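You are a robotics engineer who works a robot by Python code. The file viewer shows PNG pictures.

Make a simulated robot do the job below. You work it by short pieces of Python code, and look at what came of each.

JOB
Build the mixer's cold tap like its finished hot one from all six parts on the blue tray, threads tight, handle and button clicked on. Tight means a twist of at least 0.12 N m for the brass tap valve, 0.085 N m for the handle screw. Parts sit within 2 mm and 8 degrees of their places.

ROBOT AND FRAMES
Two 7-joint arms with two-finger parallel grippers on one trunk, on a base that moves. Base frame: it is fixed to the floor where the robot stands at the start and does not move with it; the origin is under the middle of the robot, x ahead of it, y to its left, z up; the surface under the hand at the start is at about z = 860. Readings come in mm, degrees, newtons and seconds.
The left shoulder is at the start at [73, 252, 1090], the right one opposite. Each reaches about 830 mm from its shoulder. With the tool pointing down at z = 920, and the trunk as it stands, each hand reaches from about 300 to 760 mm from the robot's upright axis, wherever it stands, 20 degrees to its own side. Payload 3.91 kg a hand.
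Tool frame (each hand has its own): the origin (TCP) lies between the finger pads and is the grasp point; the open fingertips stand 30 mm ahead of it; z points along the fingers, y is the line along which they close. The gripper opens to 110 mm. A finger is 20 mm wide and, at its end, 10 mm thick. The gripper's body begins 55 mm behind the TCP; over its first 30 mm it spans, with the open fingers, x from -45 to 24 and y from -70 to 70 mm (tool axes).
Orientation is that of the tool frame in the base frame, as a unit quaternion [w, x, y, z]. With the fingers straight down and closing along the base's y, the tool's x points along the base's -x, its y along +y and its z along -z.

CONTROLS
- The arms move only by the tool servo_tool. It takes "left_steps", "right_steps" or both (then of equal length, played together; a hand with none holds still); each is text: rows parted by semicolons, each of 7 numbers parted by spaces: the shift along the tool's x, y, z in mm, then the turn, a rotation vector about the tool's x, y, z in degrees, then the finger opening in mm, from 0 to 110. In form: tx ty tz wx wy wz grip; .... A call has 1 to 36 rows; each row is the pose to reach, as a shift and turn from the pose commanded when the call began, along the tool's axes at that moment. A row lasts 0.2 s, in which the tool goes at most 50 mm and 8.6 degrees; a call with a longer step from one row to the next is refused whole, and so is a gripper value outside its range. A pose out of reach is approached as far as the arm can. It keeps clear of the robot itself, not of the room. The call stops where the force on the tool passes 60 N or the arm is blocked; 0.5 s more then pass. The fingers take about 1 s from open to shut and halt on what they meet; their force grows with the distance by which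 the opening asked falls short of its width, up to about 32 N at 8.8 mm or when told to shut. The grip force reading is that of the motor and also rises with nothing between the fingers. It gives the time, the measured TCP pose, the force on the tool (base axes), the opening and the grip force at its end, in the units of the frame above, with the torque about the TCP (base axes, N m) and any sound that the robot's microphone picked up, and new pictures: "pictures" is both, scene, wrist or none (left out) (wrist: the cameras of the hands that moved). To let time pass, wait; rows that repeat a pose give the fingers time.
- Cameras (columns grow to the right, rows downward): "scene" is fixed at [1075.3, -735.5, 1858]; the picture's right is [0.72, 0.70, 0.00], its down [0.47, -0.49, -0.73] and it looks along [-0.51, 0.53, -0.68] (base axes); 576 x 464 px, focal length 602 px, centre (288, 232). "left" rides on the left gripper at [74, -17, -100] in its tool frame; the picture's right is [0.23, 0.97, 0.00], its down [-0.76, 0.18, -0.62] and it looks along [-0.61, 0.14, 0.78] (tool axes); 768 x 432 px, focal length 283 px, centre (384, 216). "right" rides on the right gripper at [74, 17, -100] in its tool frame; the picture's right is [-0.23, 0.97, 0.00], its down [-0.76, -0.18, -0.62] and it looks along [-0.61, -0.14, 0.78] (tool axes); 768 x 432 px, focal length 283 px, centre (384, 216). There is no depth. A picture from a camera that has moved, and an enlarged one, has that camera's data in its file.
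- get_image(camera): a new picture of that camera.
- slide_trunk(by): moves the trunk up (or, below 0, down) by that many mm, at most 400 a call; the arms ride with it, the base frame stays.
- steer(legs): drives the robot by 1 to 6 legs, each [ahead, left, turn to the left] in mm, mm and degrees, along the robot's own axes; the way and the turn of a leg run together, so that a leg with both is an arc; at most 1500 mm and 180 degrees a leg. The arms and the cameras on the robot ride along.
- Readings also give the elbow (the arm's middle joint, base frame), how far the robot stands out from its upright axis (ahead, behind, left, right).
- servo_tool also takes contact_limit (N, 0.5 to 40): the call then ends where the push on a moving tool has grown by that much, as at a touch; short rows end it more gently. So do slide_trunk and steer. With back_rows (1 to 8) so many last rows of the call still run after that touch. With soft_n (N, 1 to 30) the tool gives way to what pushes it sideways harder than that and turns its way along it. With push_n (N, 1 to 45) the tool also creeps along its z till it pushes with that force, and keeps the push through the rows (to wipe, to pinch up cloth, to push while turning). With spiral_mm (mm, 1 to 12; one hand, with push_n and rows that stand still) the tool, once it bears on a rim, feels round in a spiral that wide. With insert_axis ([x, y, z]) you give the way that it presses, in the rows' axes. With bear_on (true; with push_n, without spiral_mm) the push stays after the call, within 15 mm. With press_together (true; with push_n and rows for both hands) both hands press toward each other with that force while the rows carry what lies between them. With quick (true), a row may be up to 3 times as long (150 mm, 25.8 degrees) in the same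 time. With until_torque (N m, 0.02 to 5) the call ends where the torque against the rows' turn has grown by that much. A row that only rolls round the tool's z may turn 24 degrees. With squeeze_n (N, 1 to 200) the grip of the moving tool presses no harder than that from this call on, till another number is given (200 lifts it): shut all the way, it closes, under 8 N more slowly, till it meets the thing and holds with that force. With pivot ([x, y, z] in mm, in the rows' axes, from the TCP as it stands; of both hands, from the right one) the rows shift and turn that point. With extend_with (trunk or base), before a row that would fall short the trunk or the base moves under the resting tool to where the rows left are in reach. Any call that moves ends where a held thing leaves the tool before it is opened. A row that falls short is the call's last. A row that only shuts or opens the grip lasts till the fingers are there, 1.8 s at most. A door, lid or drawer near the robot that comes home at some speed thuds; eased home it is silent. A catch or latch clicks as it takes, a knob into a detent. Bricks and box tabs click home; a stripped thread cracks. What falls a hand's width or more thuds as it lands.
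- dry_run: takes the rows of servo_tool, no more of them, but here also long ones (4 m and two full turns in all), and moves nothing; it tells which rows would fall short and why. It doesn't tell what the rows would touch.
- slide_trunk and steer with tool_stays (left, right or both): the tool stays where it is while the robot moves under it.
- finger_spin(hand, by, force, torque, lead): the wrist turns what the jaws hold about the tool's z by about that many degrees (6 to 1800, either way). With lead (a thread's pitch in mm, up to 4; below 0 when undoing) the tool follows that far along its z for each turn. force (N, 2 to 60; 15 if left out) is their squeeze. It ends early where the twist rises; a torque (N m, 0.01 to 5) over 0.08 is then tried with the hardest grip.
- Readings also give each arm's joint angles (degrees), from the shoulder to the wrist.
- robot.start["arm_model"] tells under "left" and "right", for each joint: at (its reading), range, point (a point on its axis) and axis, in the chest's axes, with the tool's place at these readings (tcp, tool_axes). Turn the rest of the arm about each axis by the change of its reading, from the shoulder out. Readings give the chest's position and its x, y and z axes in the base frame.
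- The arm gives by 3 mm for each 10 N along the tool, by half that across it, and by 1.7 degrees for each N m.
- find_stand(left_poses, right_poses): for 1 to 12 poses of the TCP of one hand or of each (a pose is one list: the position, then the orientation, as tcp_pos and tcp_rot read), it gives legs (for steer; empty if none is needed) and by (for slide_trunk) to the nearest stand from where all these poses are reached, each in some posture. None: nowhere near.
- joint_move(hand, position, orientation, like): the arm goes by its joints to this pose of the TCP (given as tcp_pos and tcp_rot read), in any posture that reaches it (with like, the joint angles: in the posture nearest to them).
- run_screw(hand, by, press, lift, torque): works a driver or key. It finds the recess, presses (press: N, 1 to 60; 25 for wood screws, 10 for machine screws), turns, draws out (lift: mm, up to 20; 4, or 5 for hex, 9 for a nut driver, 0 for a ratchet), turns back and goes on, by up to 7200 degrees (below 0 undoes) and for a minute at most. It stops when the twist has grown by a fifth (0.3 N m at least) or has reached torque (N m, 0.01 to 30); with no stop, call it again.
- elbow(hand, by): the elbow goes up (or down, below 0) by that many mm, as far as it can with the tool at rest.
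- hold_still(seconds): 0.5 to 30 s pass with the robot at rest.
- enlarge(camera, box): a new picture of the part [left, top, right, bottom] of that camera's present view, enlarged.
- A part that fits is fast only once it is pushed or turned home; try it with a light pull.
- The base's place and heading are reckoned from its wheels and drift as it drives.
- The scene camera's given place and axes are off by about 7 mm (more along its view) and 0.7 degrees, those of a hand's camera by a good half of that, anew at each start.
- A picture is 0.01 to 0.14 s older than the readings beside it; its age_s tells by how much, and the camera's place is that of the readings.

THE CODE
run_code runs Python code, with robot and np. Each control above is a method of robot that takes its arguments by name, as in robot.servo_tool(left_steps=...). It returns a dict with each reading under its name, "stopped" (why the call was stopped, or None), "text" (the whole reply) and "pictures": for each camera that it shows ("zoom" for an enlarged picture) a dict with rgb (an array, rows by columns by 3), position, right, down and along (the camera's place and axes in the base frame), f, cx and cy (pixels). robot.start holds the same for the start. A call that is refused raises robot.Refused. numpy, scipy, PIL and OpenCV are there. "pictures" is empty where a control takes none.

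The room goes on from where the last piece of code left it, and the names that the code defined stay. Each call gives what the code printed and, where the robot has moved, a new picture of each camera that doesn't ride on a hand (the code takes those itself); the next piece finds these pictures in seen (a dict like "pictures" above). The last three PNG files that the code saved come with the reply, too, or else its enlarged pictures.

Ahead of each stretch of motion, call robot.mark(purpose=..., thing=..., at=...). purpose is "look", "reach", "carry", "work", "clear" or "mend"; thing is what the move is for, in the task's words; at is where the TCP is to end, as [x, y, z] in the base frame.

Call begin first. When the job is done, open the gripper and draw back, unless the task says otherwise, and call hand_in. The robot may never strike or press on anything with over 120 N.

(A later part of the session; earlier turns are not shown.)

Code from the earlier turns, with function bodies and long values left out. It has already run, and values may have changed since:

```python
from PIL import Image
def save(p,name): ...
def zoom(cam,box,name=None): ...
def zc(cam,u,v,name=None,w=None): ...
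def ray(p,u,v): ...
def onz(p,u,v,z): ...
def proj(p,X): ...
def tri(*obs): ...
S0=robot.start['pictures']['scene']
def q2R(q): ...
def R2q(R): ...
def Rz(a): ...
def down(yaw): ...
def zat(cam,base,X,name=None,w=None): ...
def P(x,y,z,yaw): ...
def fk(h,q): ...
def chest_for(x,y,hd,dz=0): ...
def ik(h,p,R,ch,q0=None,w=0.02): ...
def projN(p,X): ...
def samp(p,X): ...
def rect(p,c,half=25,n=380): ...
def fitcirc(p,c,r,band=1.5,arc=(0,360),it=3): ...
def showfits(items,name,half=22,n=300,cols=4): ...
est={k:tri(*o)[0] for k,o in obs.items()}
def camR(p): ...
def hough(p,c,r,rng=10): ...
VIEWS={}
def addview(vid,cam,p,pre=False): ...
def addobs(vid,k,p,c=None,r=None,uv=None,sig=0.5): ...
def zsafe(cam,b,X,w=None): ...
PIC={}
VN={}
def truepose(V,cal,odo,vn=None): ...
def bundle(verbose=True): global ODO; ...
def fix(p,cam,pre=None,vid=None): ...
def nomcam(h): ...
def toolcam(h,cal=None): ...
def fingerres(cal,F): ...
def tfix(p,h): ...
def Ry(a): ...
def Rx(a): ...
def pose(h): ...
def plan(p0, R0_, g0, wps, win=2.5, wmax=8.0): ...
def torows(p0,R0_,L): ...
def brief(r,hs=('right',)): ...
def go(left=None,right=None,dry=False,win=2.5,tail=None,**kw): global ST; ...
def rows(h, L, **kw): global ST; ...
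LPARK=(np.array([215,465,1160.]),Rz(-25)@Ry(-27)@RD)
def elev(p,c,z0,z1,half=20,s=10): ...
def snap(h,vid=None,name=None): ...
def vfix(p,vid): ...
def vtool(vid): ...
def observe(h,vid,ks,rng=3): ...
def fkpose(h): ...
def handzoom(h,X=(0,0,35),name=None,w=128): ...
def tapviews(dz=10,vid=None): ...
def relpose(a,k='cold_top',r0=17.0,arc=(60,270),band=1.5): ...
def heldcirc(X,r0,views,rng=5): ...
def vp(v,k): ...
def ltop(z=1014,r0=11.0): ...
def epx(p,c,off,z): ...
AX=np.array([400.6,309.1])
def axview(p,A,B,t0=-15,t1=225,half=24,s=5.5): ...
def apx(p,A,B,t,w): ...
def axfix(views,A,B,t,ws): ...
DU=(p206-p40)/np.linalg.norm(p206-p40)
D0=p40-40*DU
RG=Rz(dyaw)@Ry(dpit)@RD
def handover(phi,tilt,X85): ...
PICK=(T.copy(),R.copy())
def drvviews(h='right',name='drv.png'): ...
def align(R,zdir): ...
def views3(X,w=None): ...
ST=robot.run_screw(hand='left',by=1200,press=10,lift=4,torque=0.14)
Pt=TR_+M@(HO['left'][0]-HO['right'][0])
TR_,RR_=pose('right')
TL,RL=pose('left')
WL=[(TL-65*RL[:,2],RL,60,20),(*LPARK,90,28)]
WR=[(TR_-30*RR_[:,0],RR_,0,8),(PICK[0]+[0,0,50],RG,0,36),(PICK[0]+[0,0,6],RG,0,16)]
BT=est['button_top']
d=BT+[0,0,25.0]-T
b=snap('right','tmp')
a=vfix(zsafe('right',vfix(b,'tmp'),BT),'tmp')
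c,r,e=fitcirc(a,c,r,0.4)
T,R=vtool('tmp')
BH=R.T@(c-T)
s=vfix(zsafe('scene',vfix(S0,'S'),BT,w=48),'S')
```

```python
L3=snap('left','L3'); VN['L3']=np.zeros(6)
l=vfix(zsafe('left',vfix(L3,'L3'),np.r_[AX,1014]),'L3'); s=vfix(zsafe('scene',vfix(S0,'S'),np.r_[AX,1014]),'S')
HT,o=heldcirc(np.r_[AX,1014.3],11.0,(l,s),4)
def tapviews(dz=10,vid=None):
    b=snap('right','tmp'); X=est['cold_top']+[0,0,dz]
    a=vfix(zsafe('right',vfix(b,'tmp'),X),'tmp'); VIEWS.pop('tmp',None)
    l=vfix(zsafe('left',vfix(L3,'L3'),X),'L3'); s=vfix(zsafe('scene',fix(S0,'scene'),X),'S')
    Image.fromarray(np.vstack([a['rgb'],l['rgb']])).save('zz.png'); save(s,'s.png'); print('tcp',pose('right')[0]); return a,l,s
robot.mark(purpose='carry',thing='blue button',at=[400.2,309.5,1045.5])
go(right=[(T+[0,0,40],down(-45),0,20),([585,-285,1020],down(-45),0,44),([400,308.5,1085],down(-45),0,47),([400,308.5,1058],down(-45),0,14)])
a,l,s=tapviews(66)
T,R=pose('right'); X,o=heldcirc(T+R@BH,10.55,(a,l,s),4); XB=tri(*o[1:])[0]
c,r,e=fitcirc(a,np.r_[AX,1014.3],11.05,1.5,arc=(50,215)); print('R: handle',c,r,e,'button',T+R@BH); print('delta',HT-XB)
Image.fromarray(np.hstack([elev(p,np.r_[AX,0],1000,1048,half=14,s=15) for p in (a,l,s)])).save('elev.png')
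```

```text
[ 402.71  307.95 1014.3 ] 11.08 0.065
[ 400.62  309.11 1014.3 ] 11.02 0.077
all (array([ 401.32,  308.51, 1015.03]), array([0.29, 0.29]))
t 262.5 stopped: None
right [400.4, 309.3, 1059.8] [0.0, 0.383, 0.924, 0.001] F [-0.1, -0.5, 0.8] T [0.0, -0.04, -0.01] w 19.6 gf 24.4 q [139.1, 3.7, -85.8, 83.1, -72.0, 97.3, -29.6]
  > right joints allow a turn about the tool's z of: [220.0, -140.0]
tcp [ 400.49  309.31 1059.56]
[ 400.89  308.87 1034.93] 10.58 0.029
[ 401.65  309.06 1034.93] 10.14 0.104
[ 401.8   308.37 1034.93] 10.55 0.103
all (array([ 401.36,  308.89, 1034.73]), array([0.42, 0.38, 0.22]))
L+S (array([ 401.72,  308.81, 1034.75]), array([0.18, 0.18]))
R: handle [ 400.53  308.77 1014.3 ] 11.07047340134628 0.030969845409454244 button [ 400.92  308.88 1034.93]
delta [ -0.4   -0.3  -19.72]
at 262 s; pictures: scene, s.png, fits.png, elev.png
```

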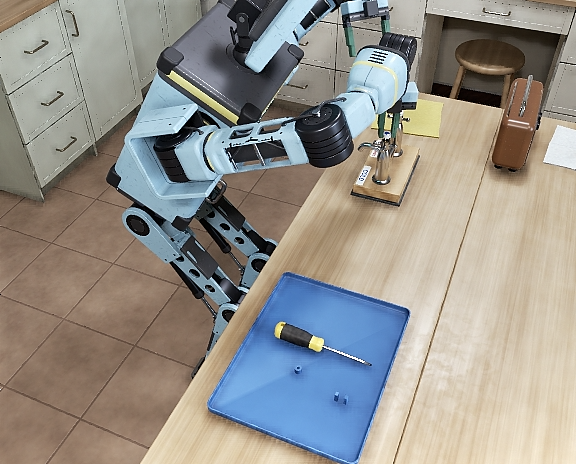

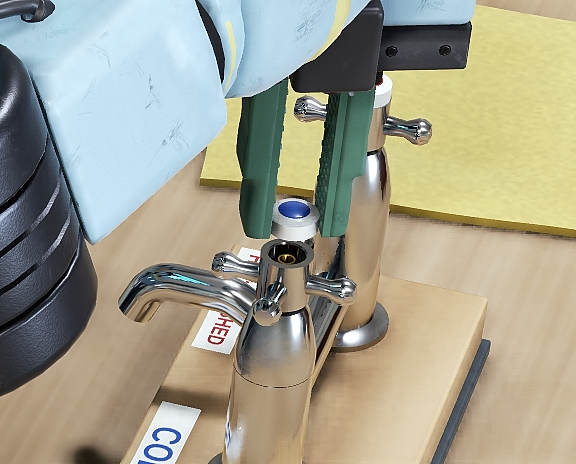

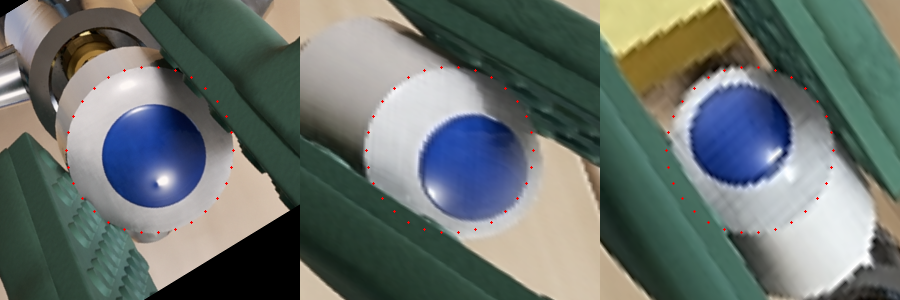

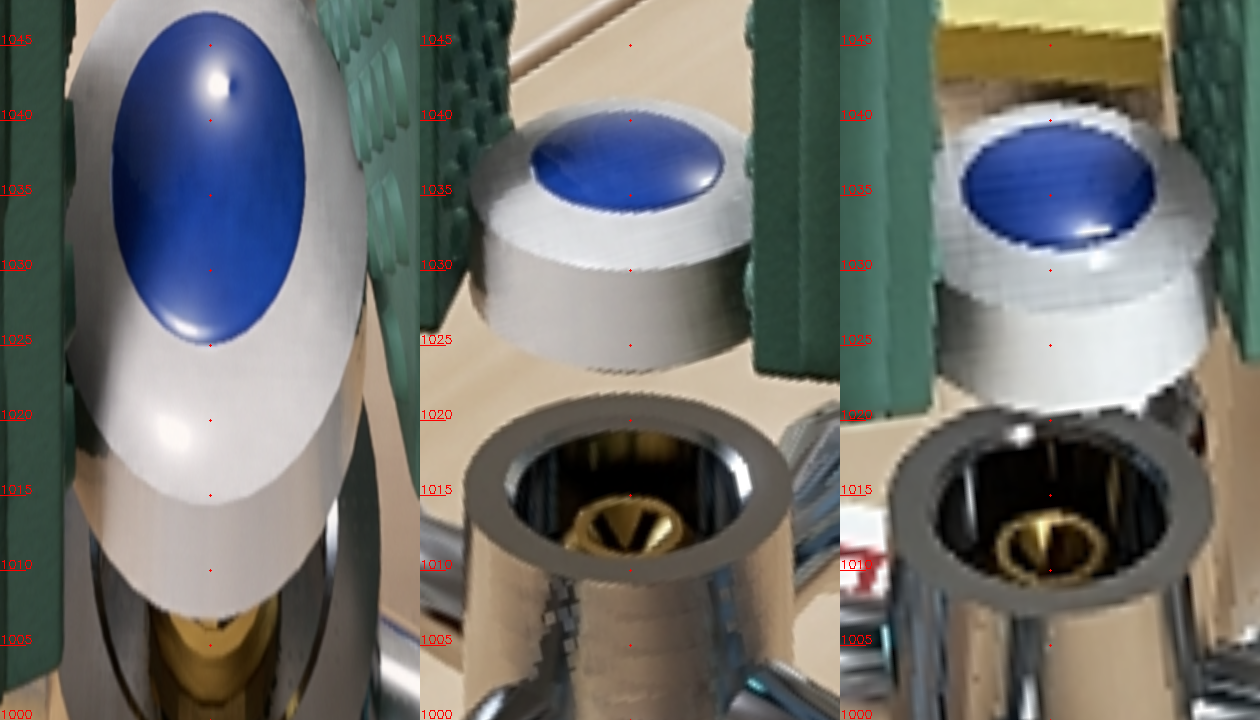

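```python
robot.mark(purpose='work',thing='blue button',at=[400.1,309.3,1045.8])
rows('right',[(-0.45,-0.05,-z,0,0) for z in (3,6.5,9,10.3,11.3,12.3,13.3,14.3,15.3,16.3,17.3,18.3)],contact_limit=11)
a,l,s=tapviews(58)
Image.fromarray(np.hstack([elev(p,np.r_[AX,0],990,1038,half=14,s=15) for p in (a,l,s)])).save('elev.png')
```

```text
t 265.6 stopped: stopped in row 12 (right hand): the force on the tool changed by as much as was asked; the commanded pose now lies on the row's line, as far along as the tool got
right [399.2, 309.8, 1046.6] [0.0, 0.383, 0.924, 0.002] F [-0.8, 0.1, 0.3] T [-0.03, 0.0, 0.0] w 19.6 gf 25.4 q [137.9, 4.0, -86.4, 84.4, -73.1, 96.1, -29.0]
  > right joints allow a turn about the tool's z of: [220.0, -140.0]
  > heard: snap
  > stopped in row 12 (right hand): the force on the tool changed by as much as was asked; the commanded pose now lies on the row's line, as far along as the tool got
tcp [ 400.11  309.77 1046.03]
at 266 s; pictures: scene, zz.png, s.png, elev.png
```

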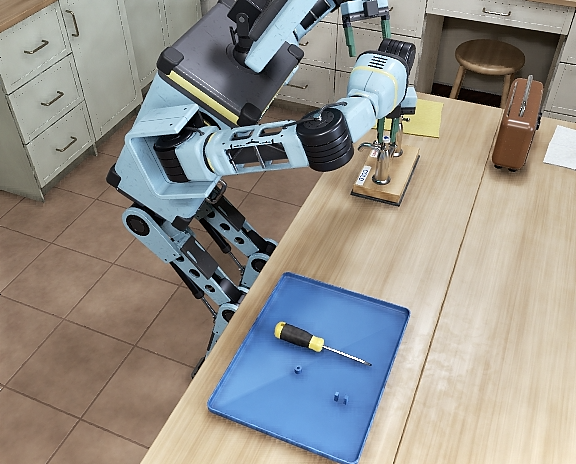

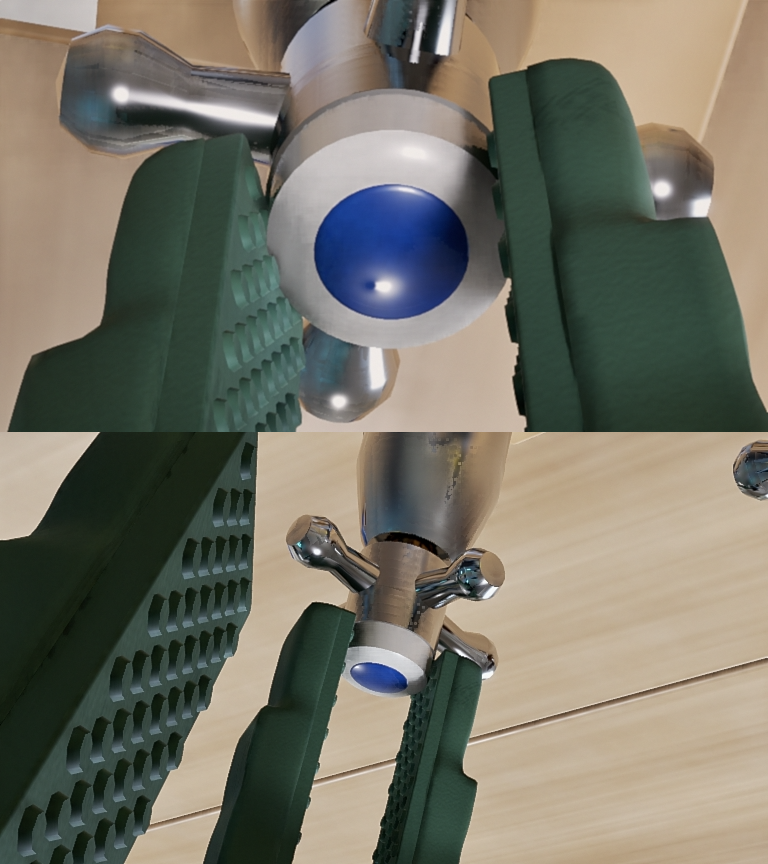

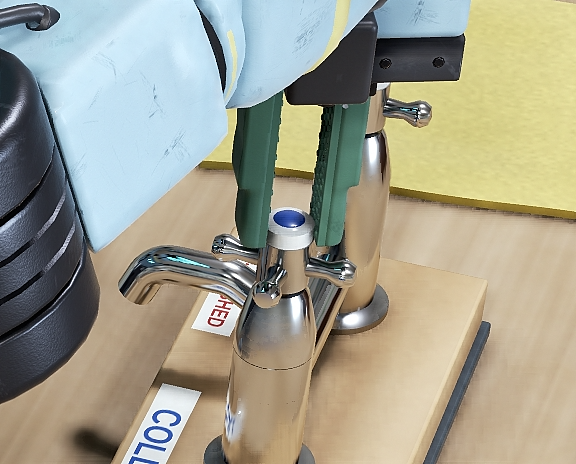

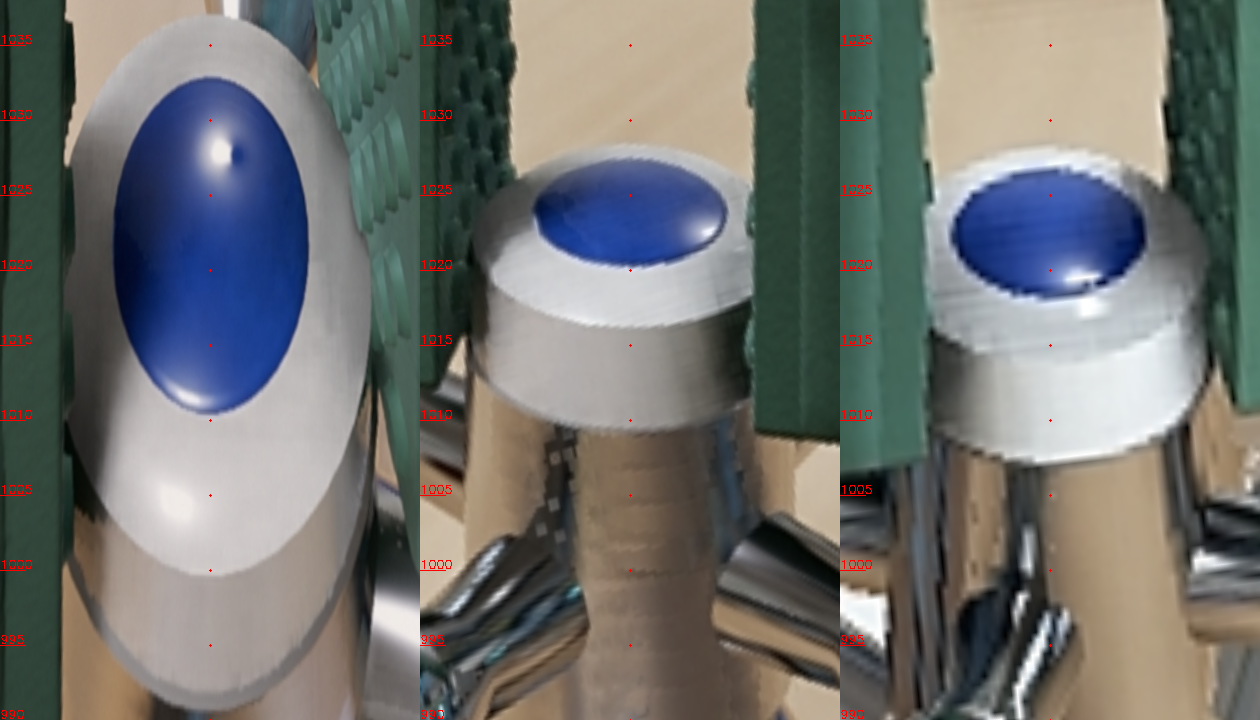

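```python
l0=l
rows('right',[(0,0,0.8,0,0)]*3)
a,l,s=tapviews(58)
Image.fromarray(np.hstack([elev(p,np.r_[AX,0],990,1038,half=14,s=15) for p in (l0,l,s)])).save('elev.png')
```

```text
t 266.2 stopped: None
right [399.2, 309.7, 1046.7] [-0.003, 0.383, 0.924, 0.003] F [0.2, 3.5, -0.9] T [0.01, 0.06, -0.02] w 19.6 gf 24.9 q [137.9, 4.2, -86.3, 84.7, -73.1, 96.0, -28.9]
  > left_mean force: [-0.21, -0.31, -0.11]
  > right_mean force: [0.14, 3.13, -2.15]
  > right joints allow a turn about the tool's z of: [220.0, -140.0]
tcp [ 400.08  308.84 1045.47]
at 266 s; pictures: scene, zz.png, s.png, elev.png
```

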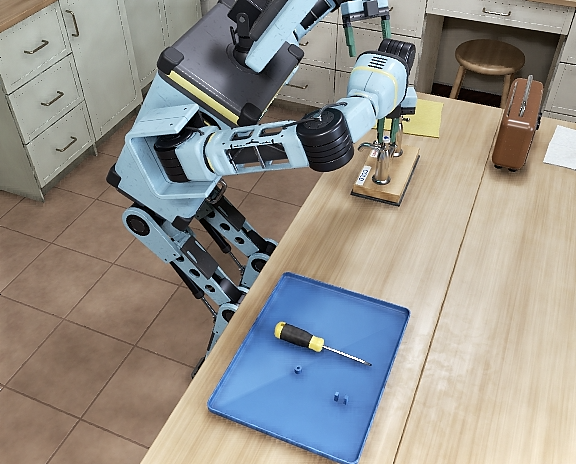

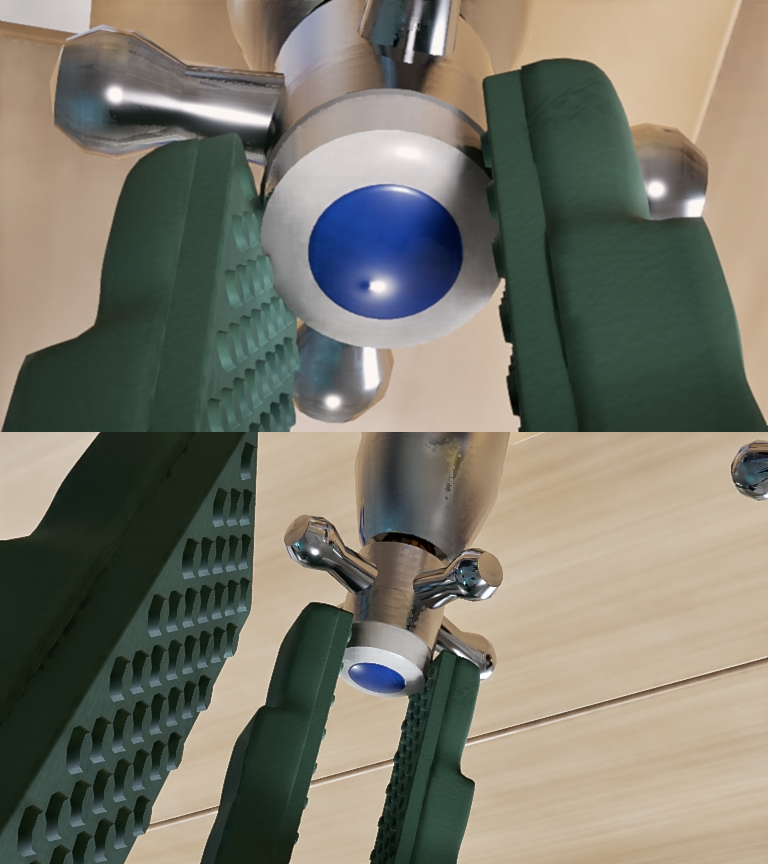

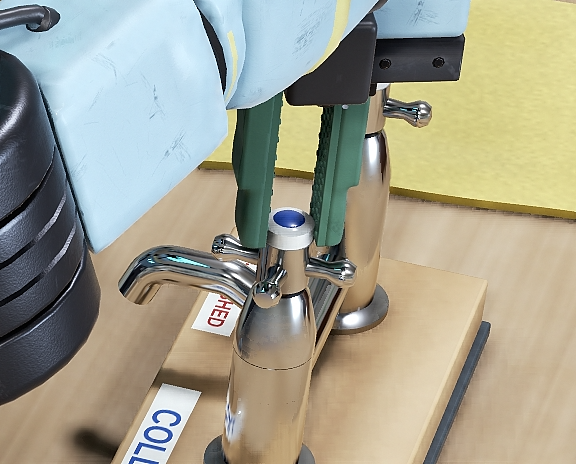

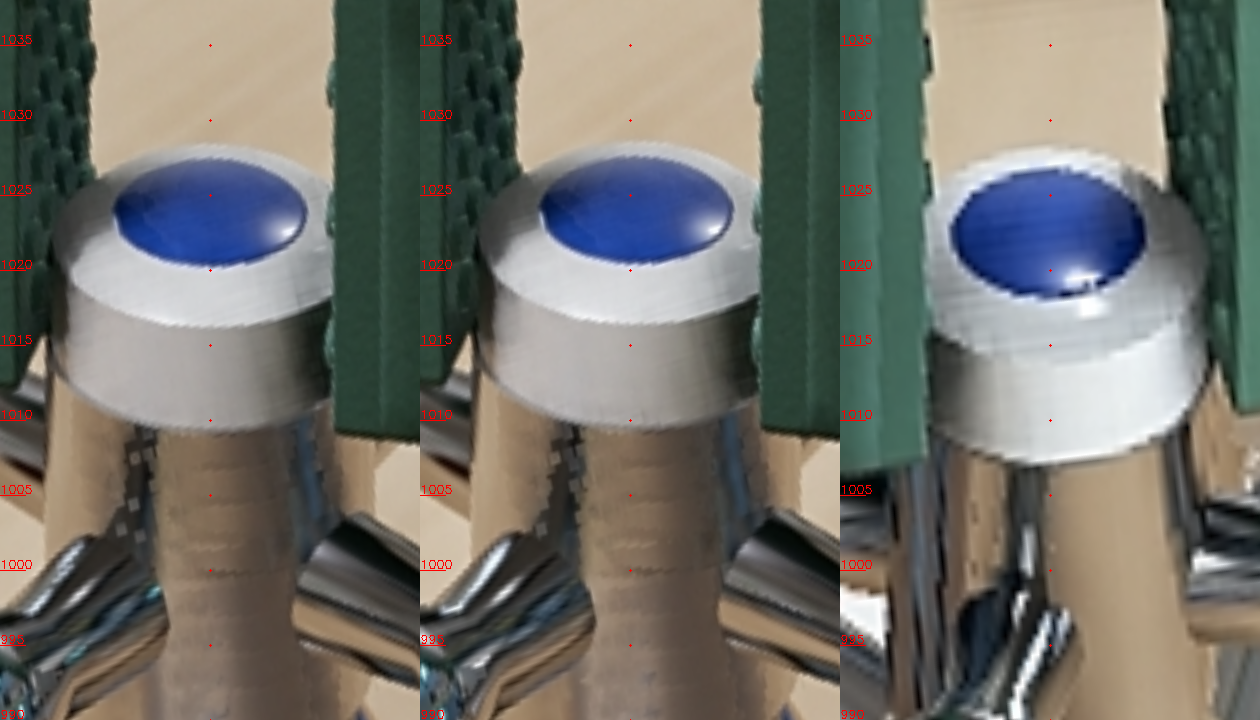

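```python
robot.mark(purpose='clear',thing='blue button',at=[420,90,1150])
rows('right',[(0,0,-0.4,0,40),(0,0,-0.4,0,40)])
T,R=pose('right')
go(right=[(T+[0,0,45],down(-45),50,18),([420,90,1150],down(-20),90,36)])
lb=vfix(snap('left','tmp'),'tmp')
l=vfix(zsafe('left',lb,[377,370,975],w=240),'tmp'); s=vfix(zsafe('scene',vfix(S0,'S'),[377,370,960]),'S')
save(l,'l.png'); save(s,'s.png')
for nm,X,ch_ in (('cold',np.r_[AX,1022.3],2),('hot',est['hot_top']+[0,0,1.8],0)):
    o=[]
    for p in (vfix(zsafe('left',lb,X),'tmp'),s):
        c,r=hough(p,X,6.4,4); c,r,e=fitcirc(p,c,r,0.4); o.append((p,*proj(p,c)))
    print(nm,tri(*o))
VIEWS.pop('tmp')
d=vfix(zoom('scene',[265,300,385,397]),'S')
top=np.hstack([rect(s,np.r_[AX,1001.8],40,330),rect(s,np.r_[est['hot_top'][:2],1001.8],40,330),rect(l,np.r_[AX,1002.8],40,330),rect(l,np.r_[est['hot_top'][:2],1002.8],40,330)])
Image.fromarray(np.vstack([top,axview(d,D0,D0+206.5*DU)])).save('final.png')
```

```text
t 267.4 stopped: None
right [400.5, 308.6, 1046.7] [-0.002, 0.383, 0.924, 0.002] F [-0.5, 1.3, -0.5] T [0.01, -0.07, 0.0] w 40.2 gf 0.1 q [138.0, 4.2, -86.3, 84.7, -73.0, 96.2, -28.9]
  > right joints allow a turn about the tool's z of: [220.0, -140.0]
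t 270.3 stopped: None
right [420.2, 92.4, 1150.9] [0.001, 0.175, 0.985, 0.001] F [0.2, 0.1, -0.2] T [-0.01, 0.02, -0.03] w 88.9 gf 0.0 q [148.2, 37.6, -77.0, 110.0, -57.7, 108.7, -55.4]
  > right joints allow a turn about the tool's z of: [230.0, -120.0]
cold (array([ 401.35,  308.52, 1023.24]), array([0.39, 0.39]))
hot (array([ 354.16,  430.06, 1022.8 ]), array([0.44, 0.44]))
at 270 s; pictures: scene, l.png, s.png, final.png
```

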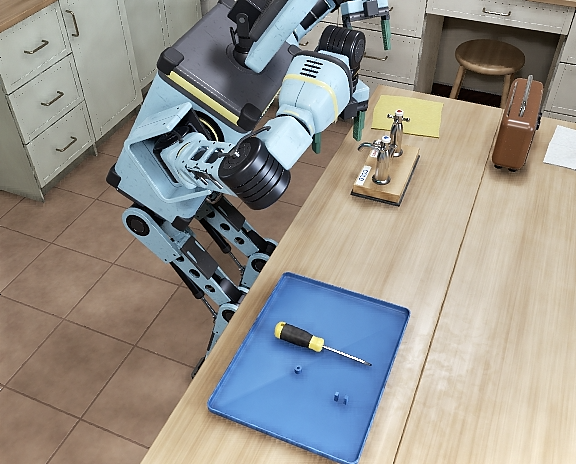

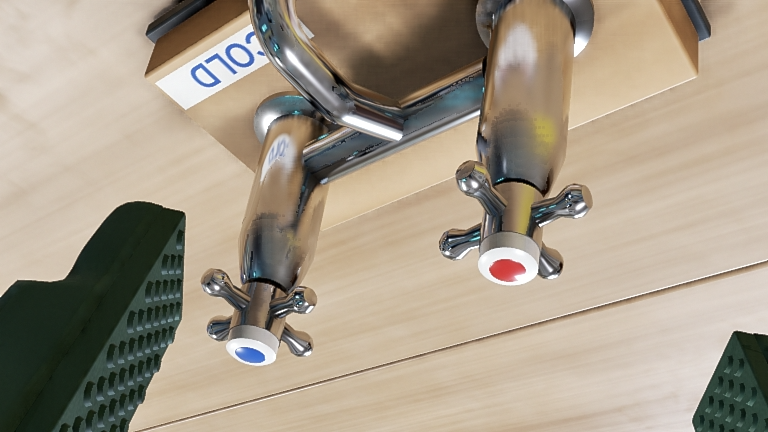

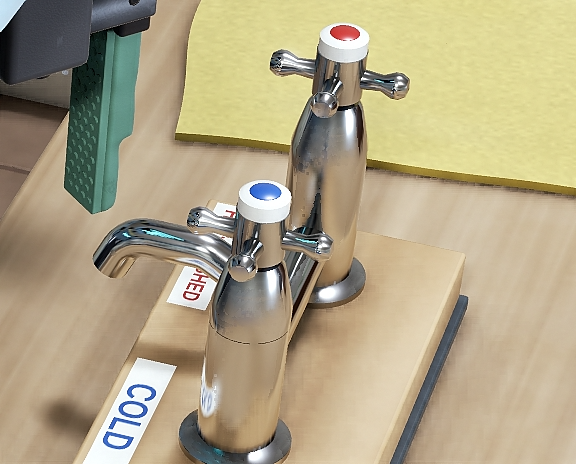

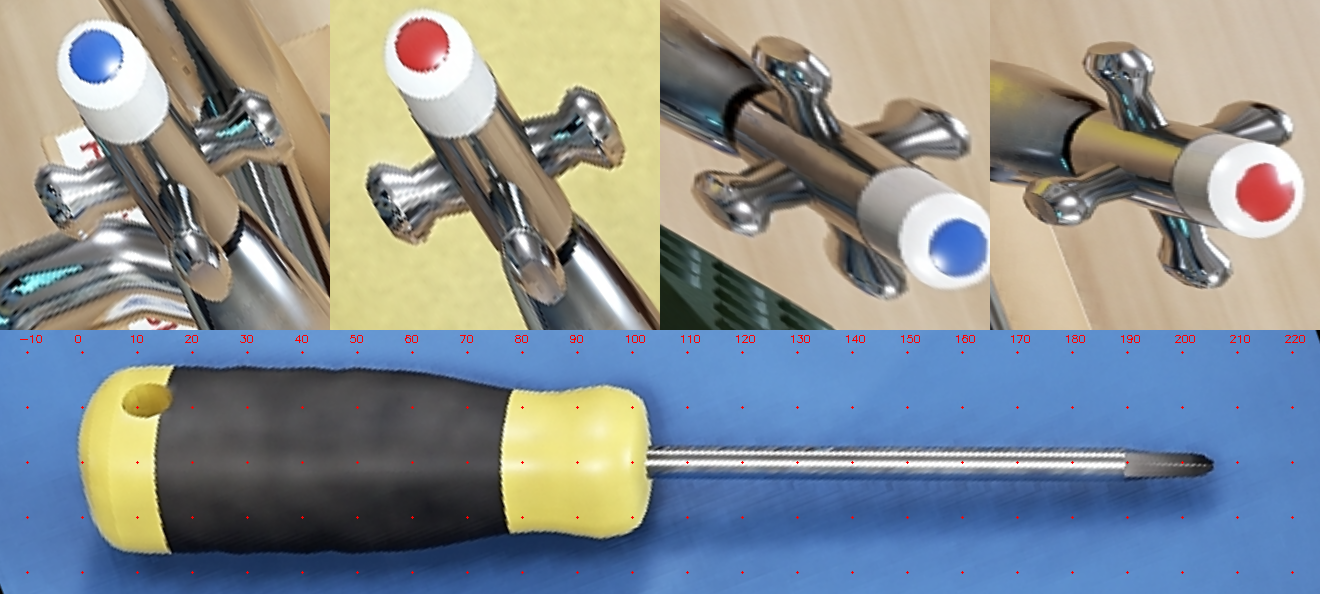

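Request:
hand_in()

```text
Handed in.
```

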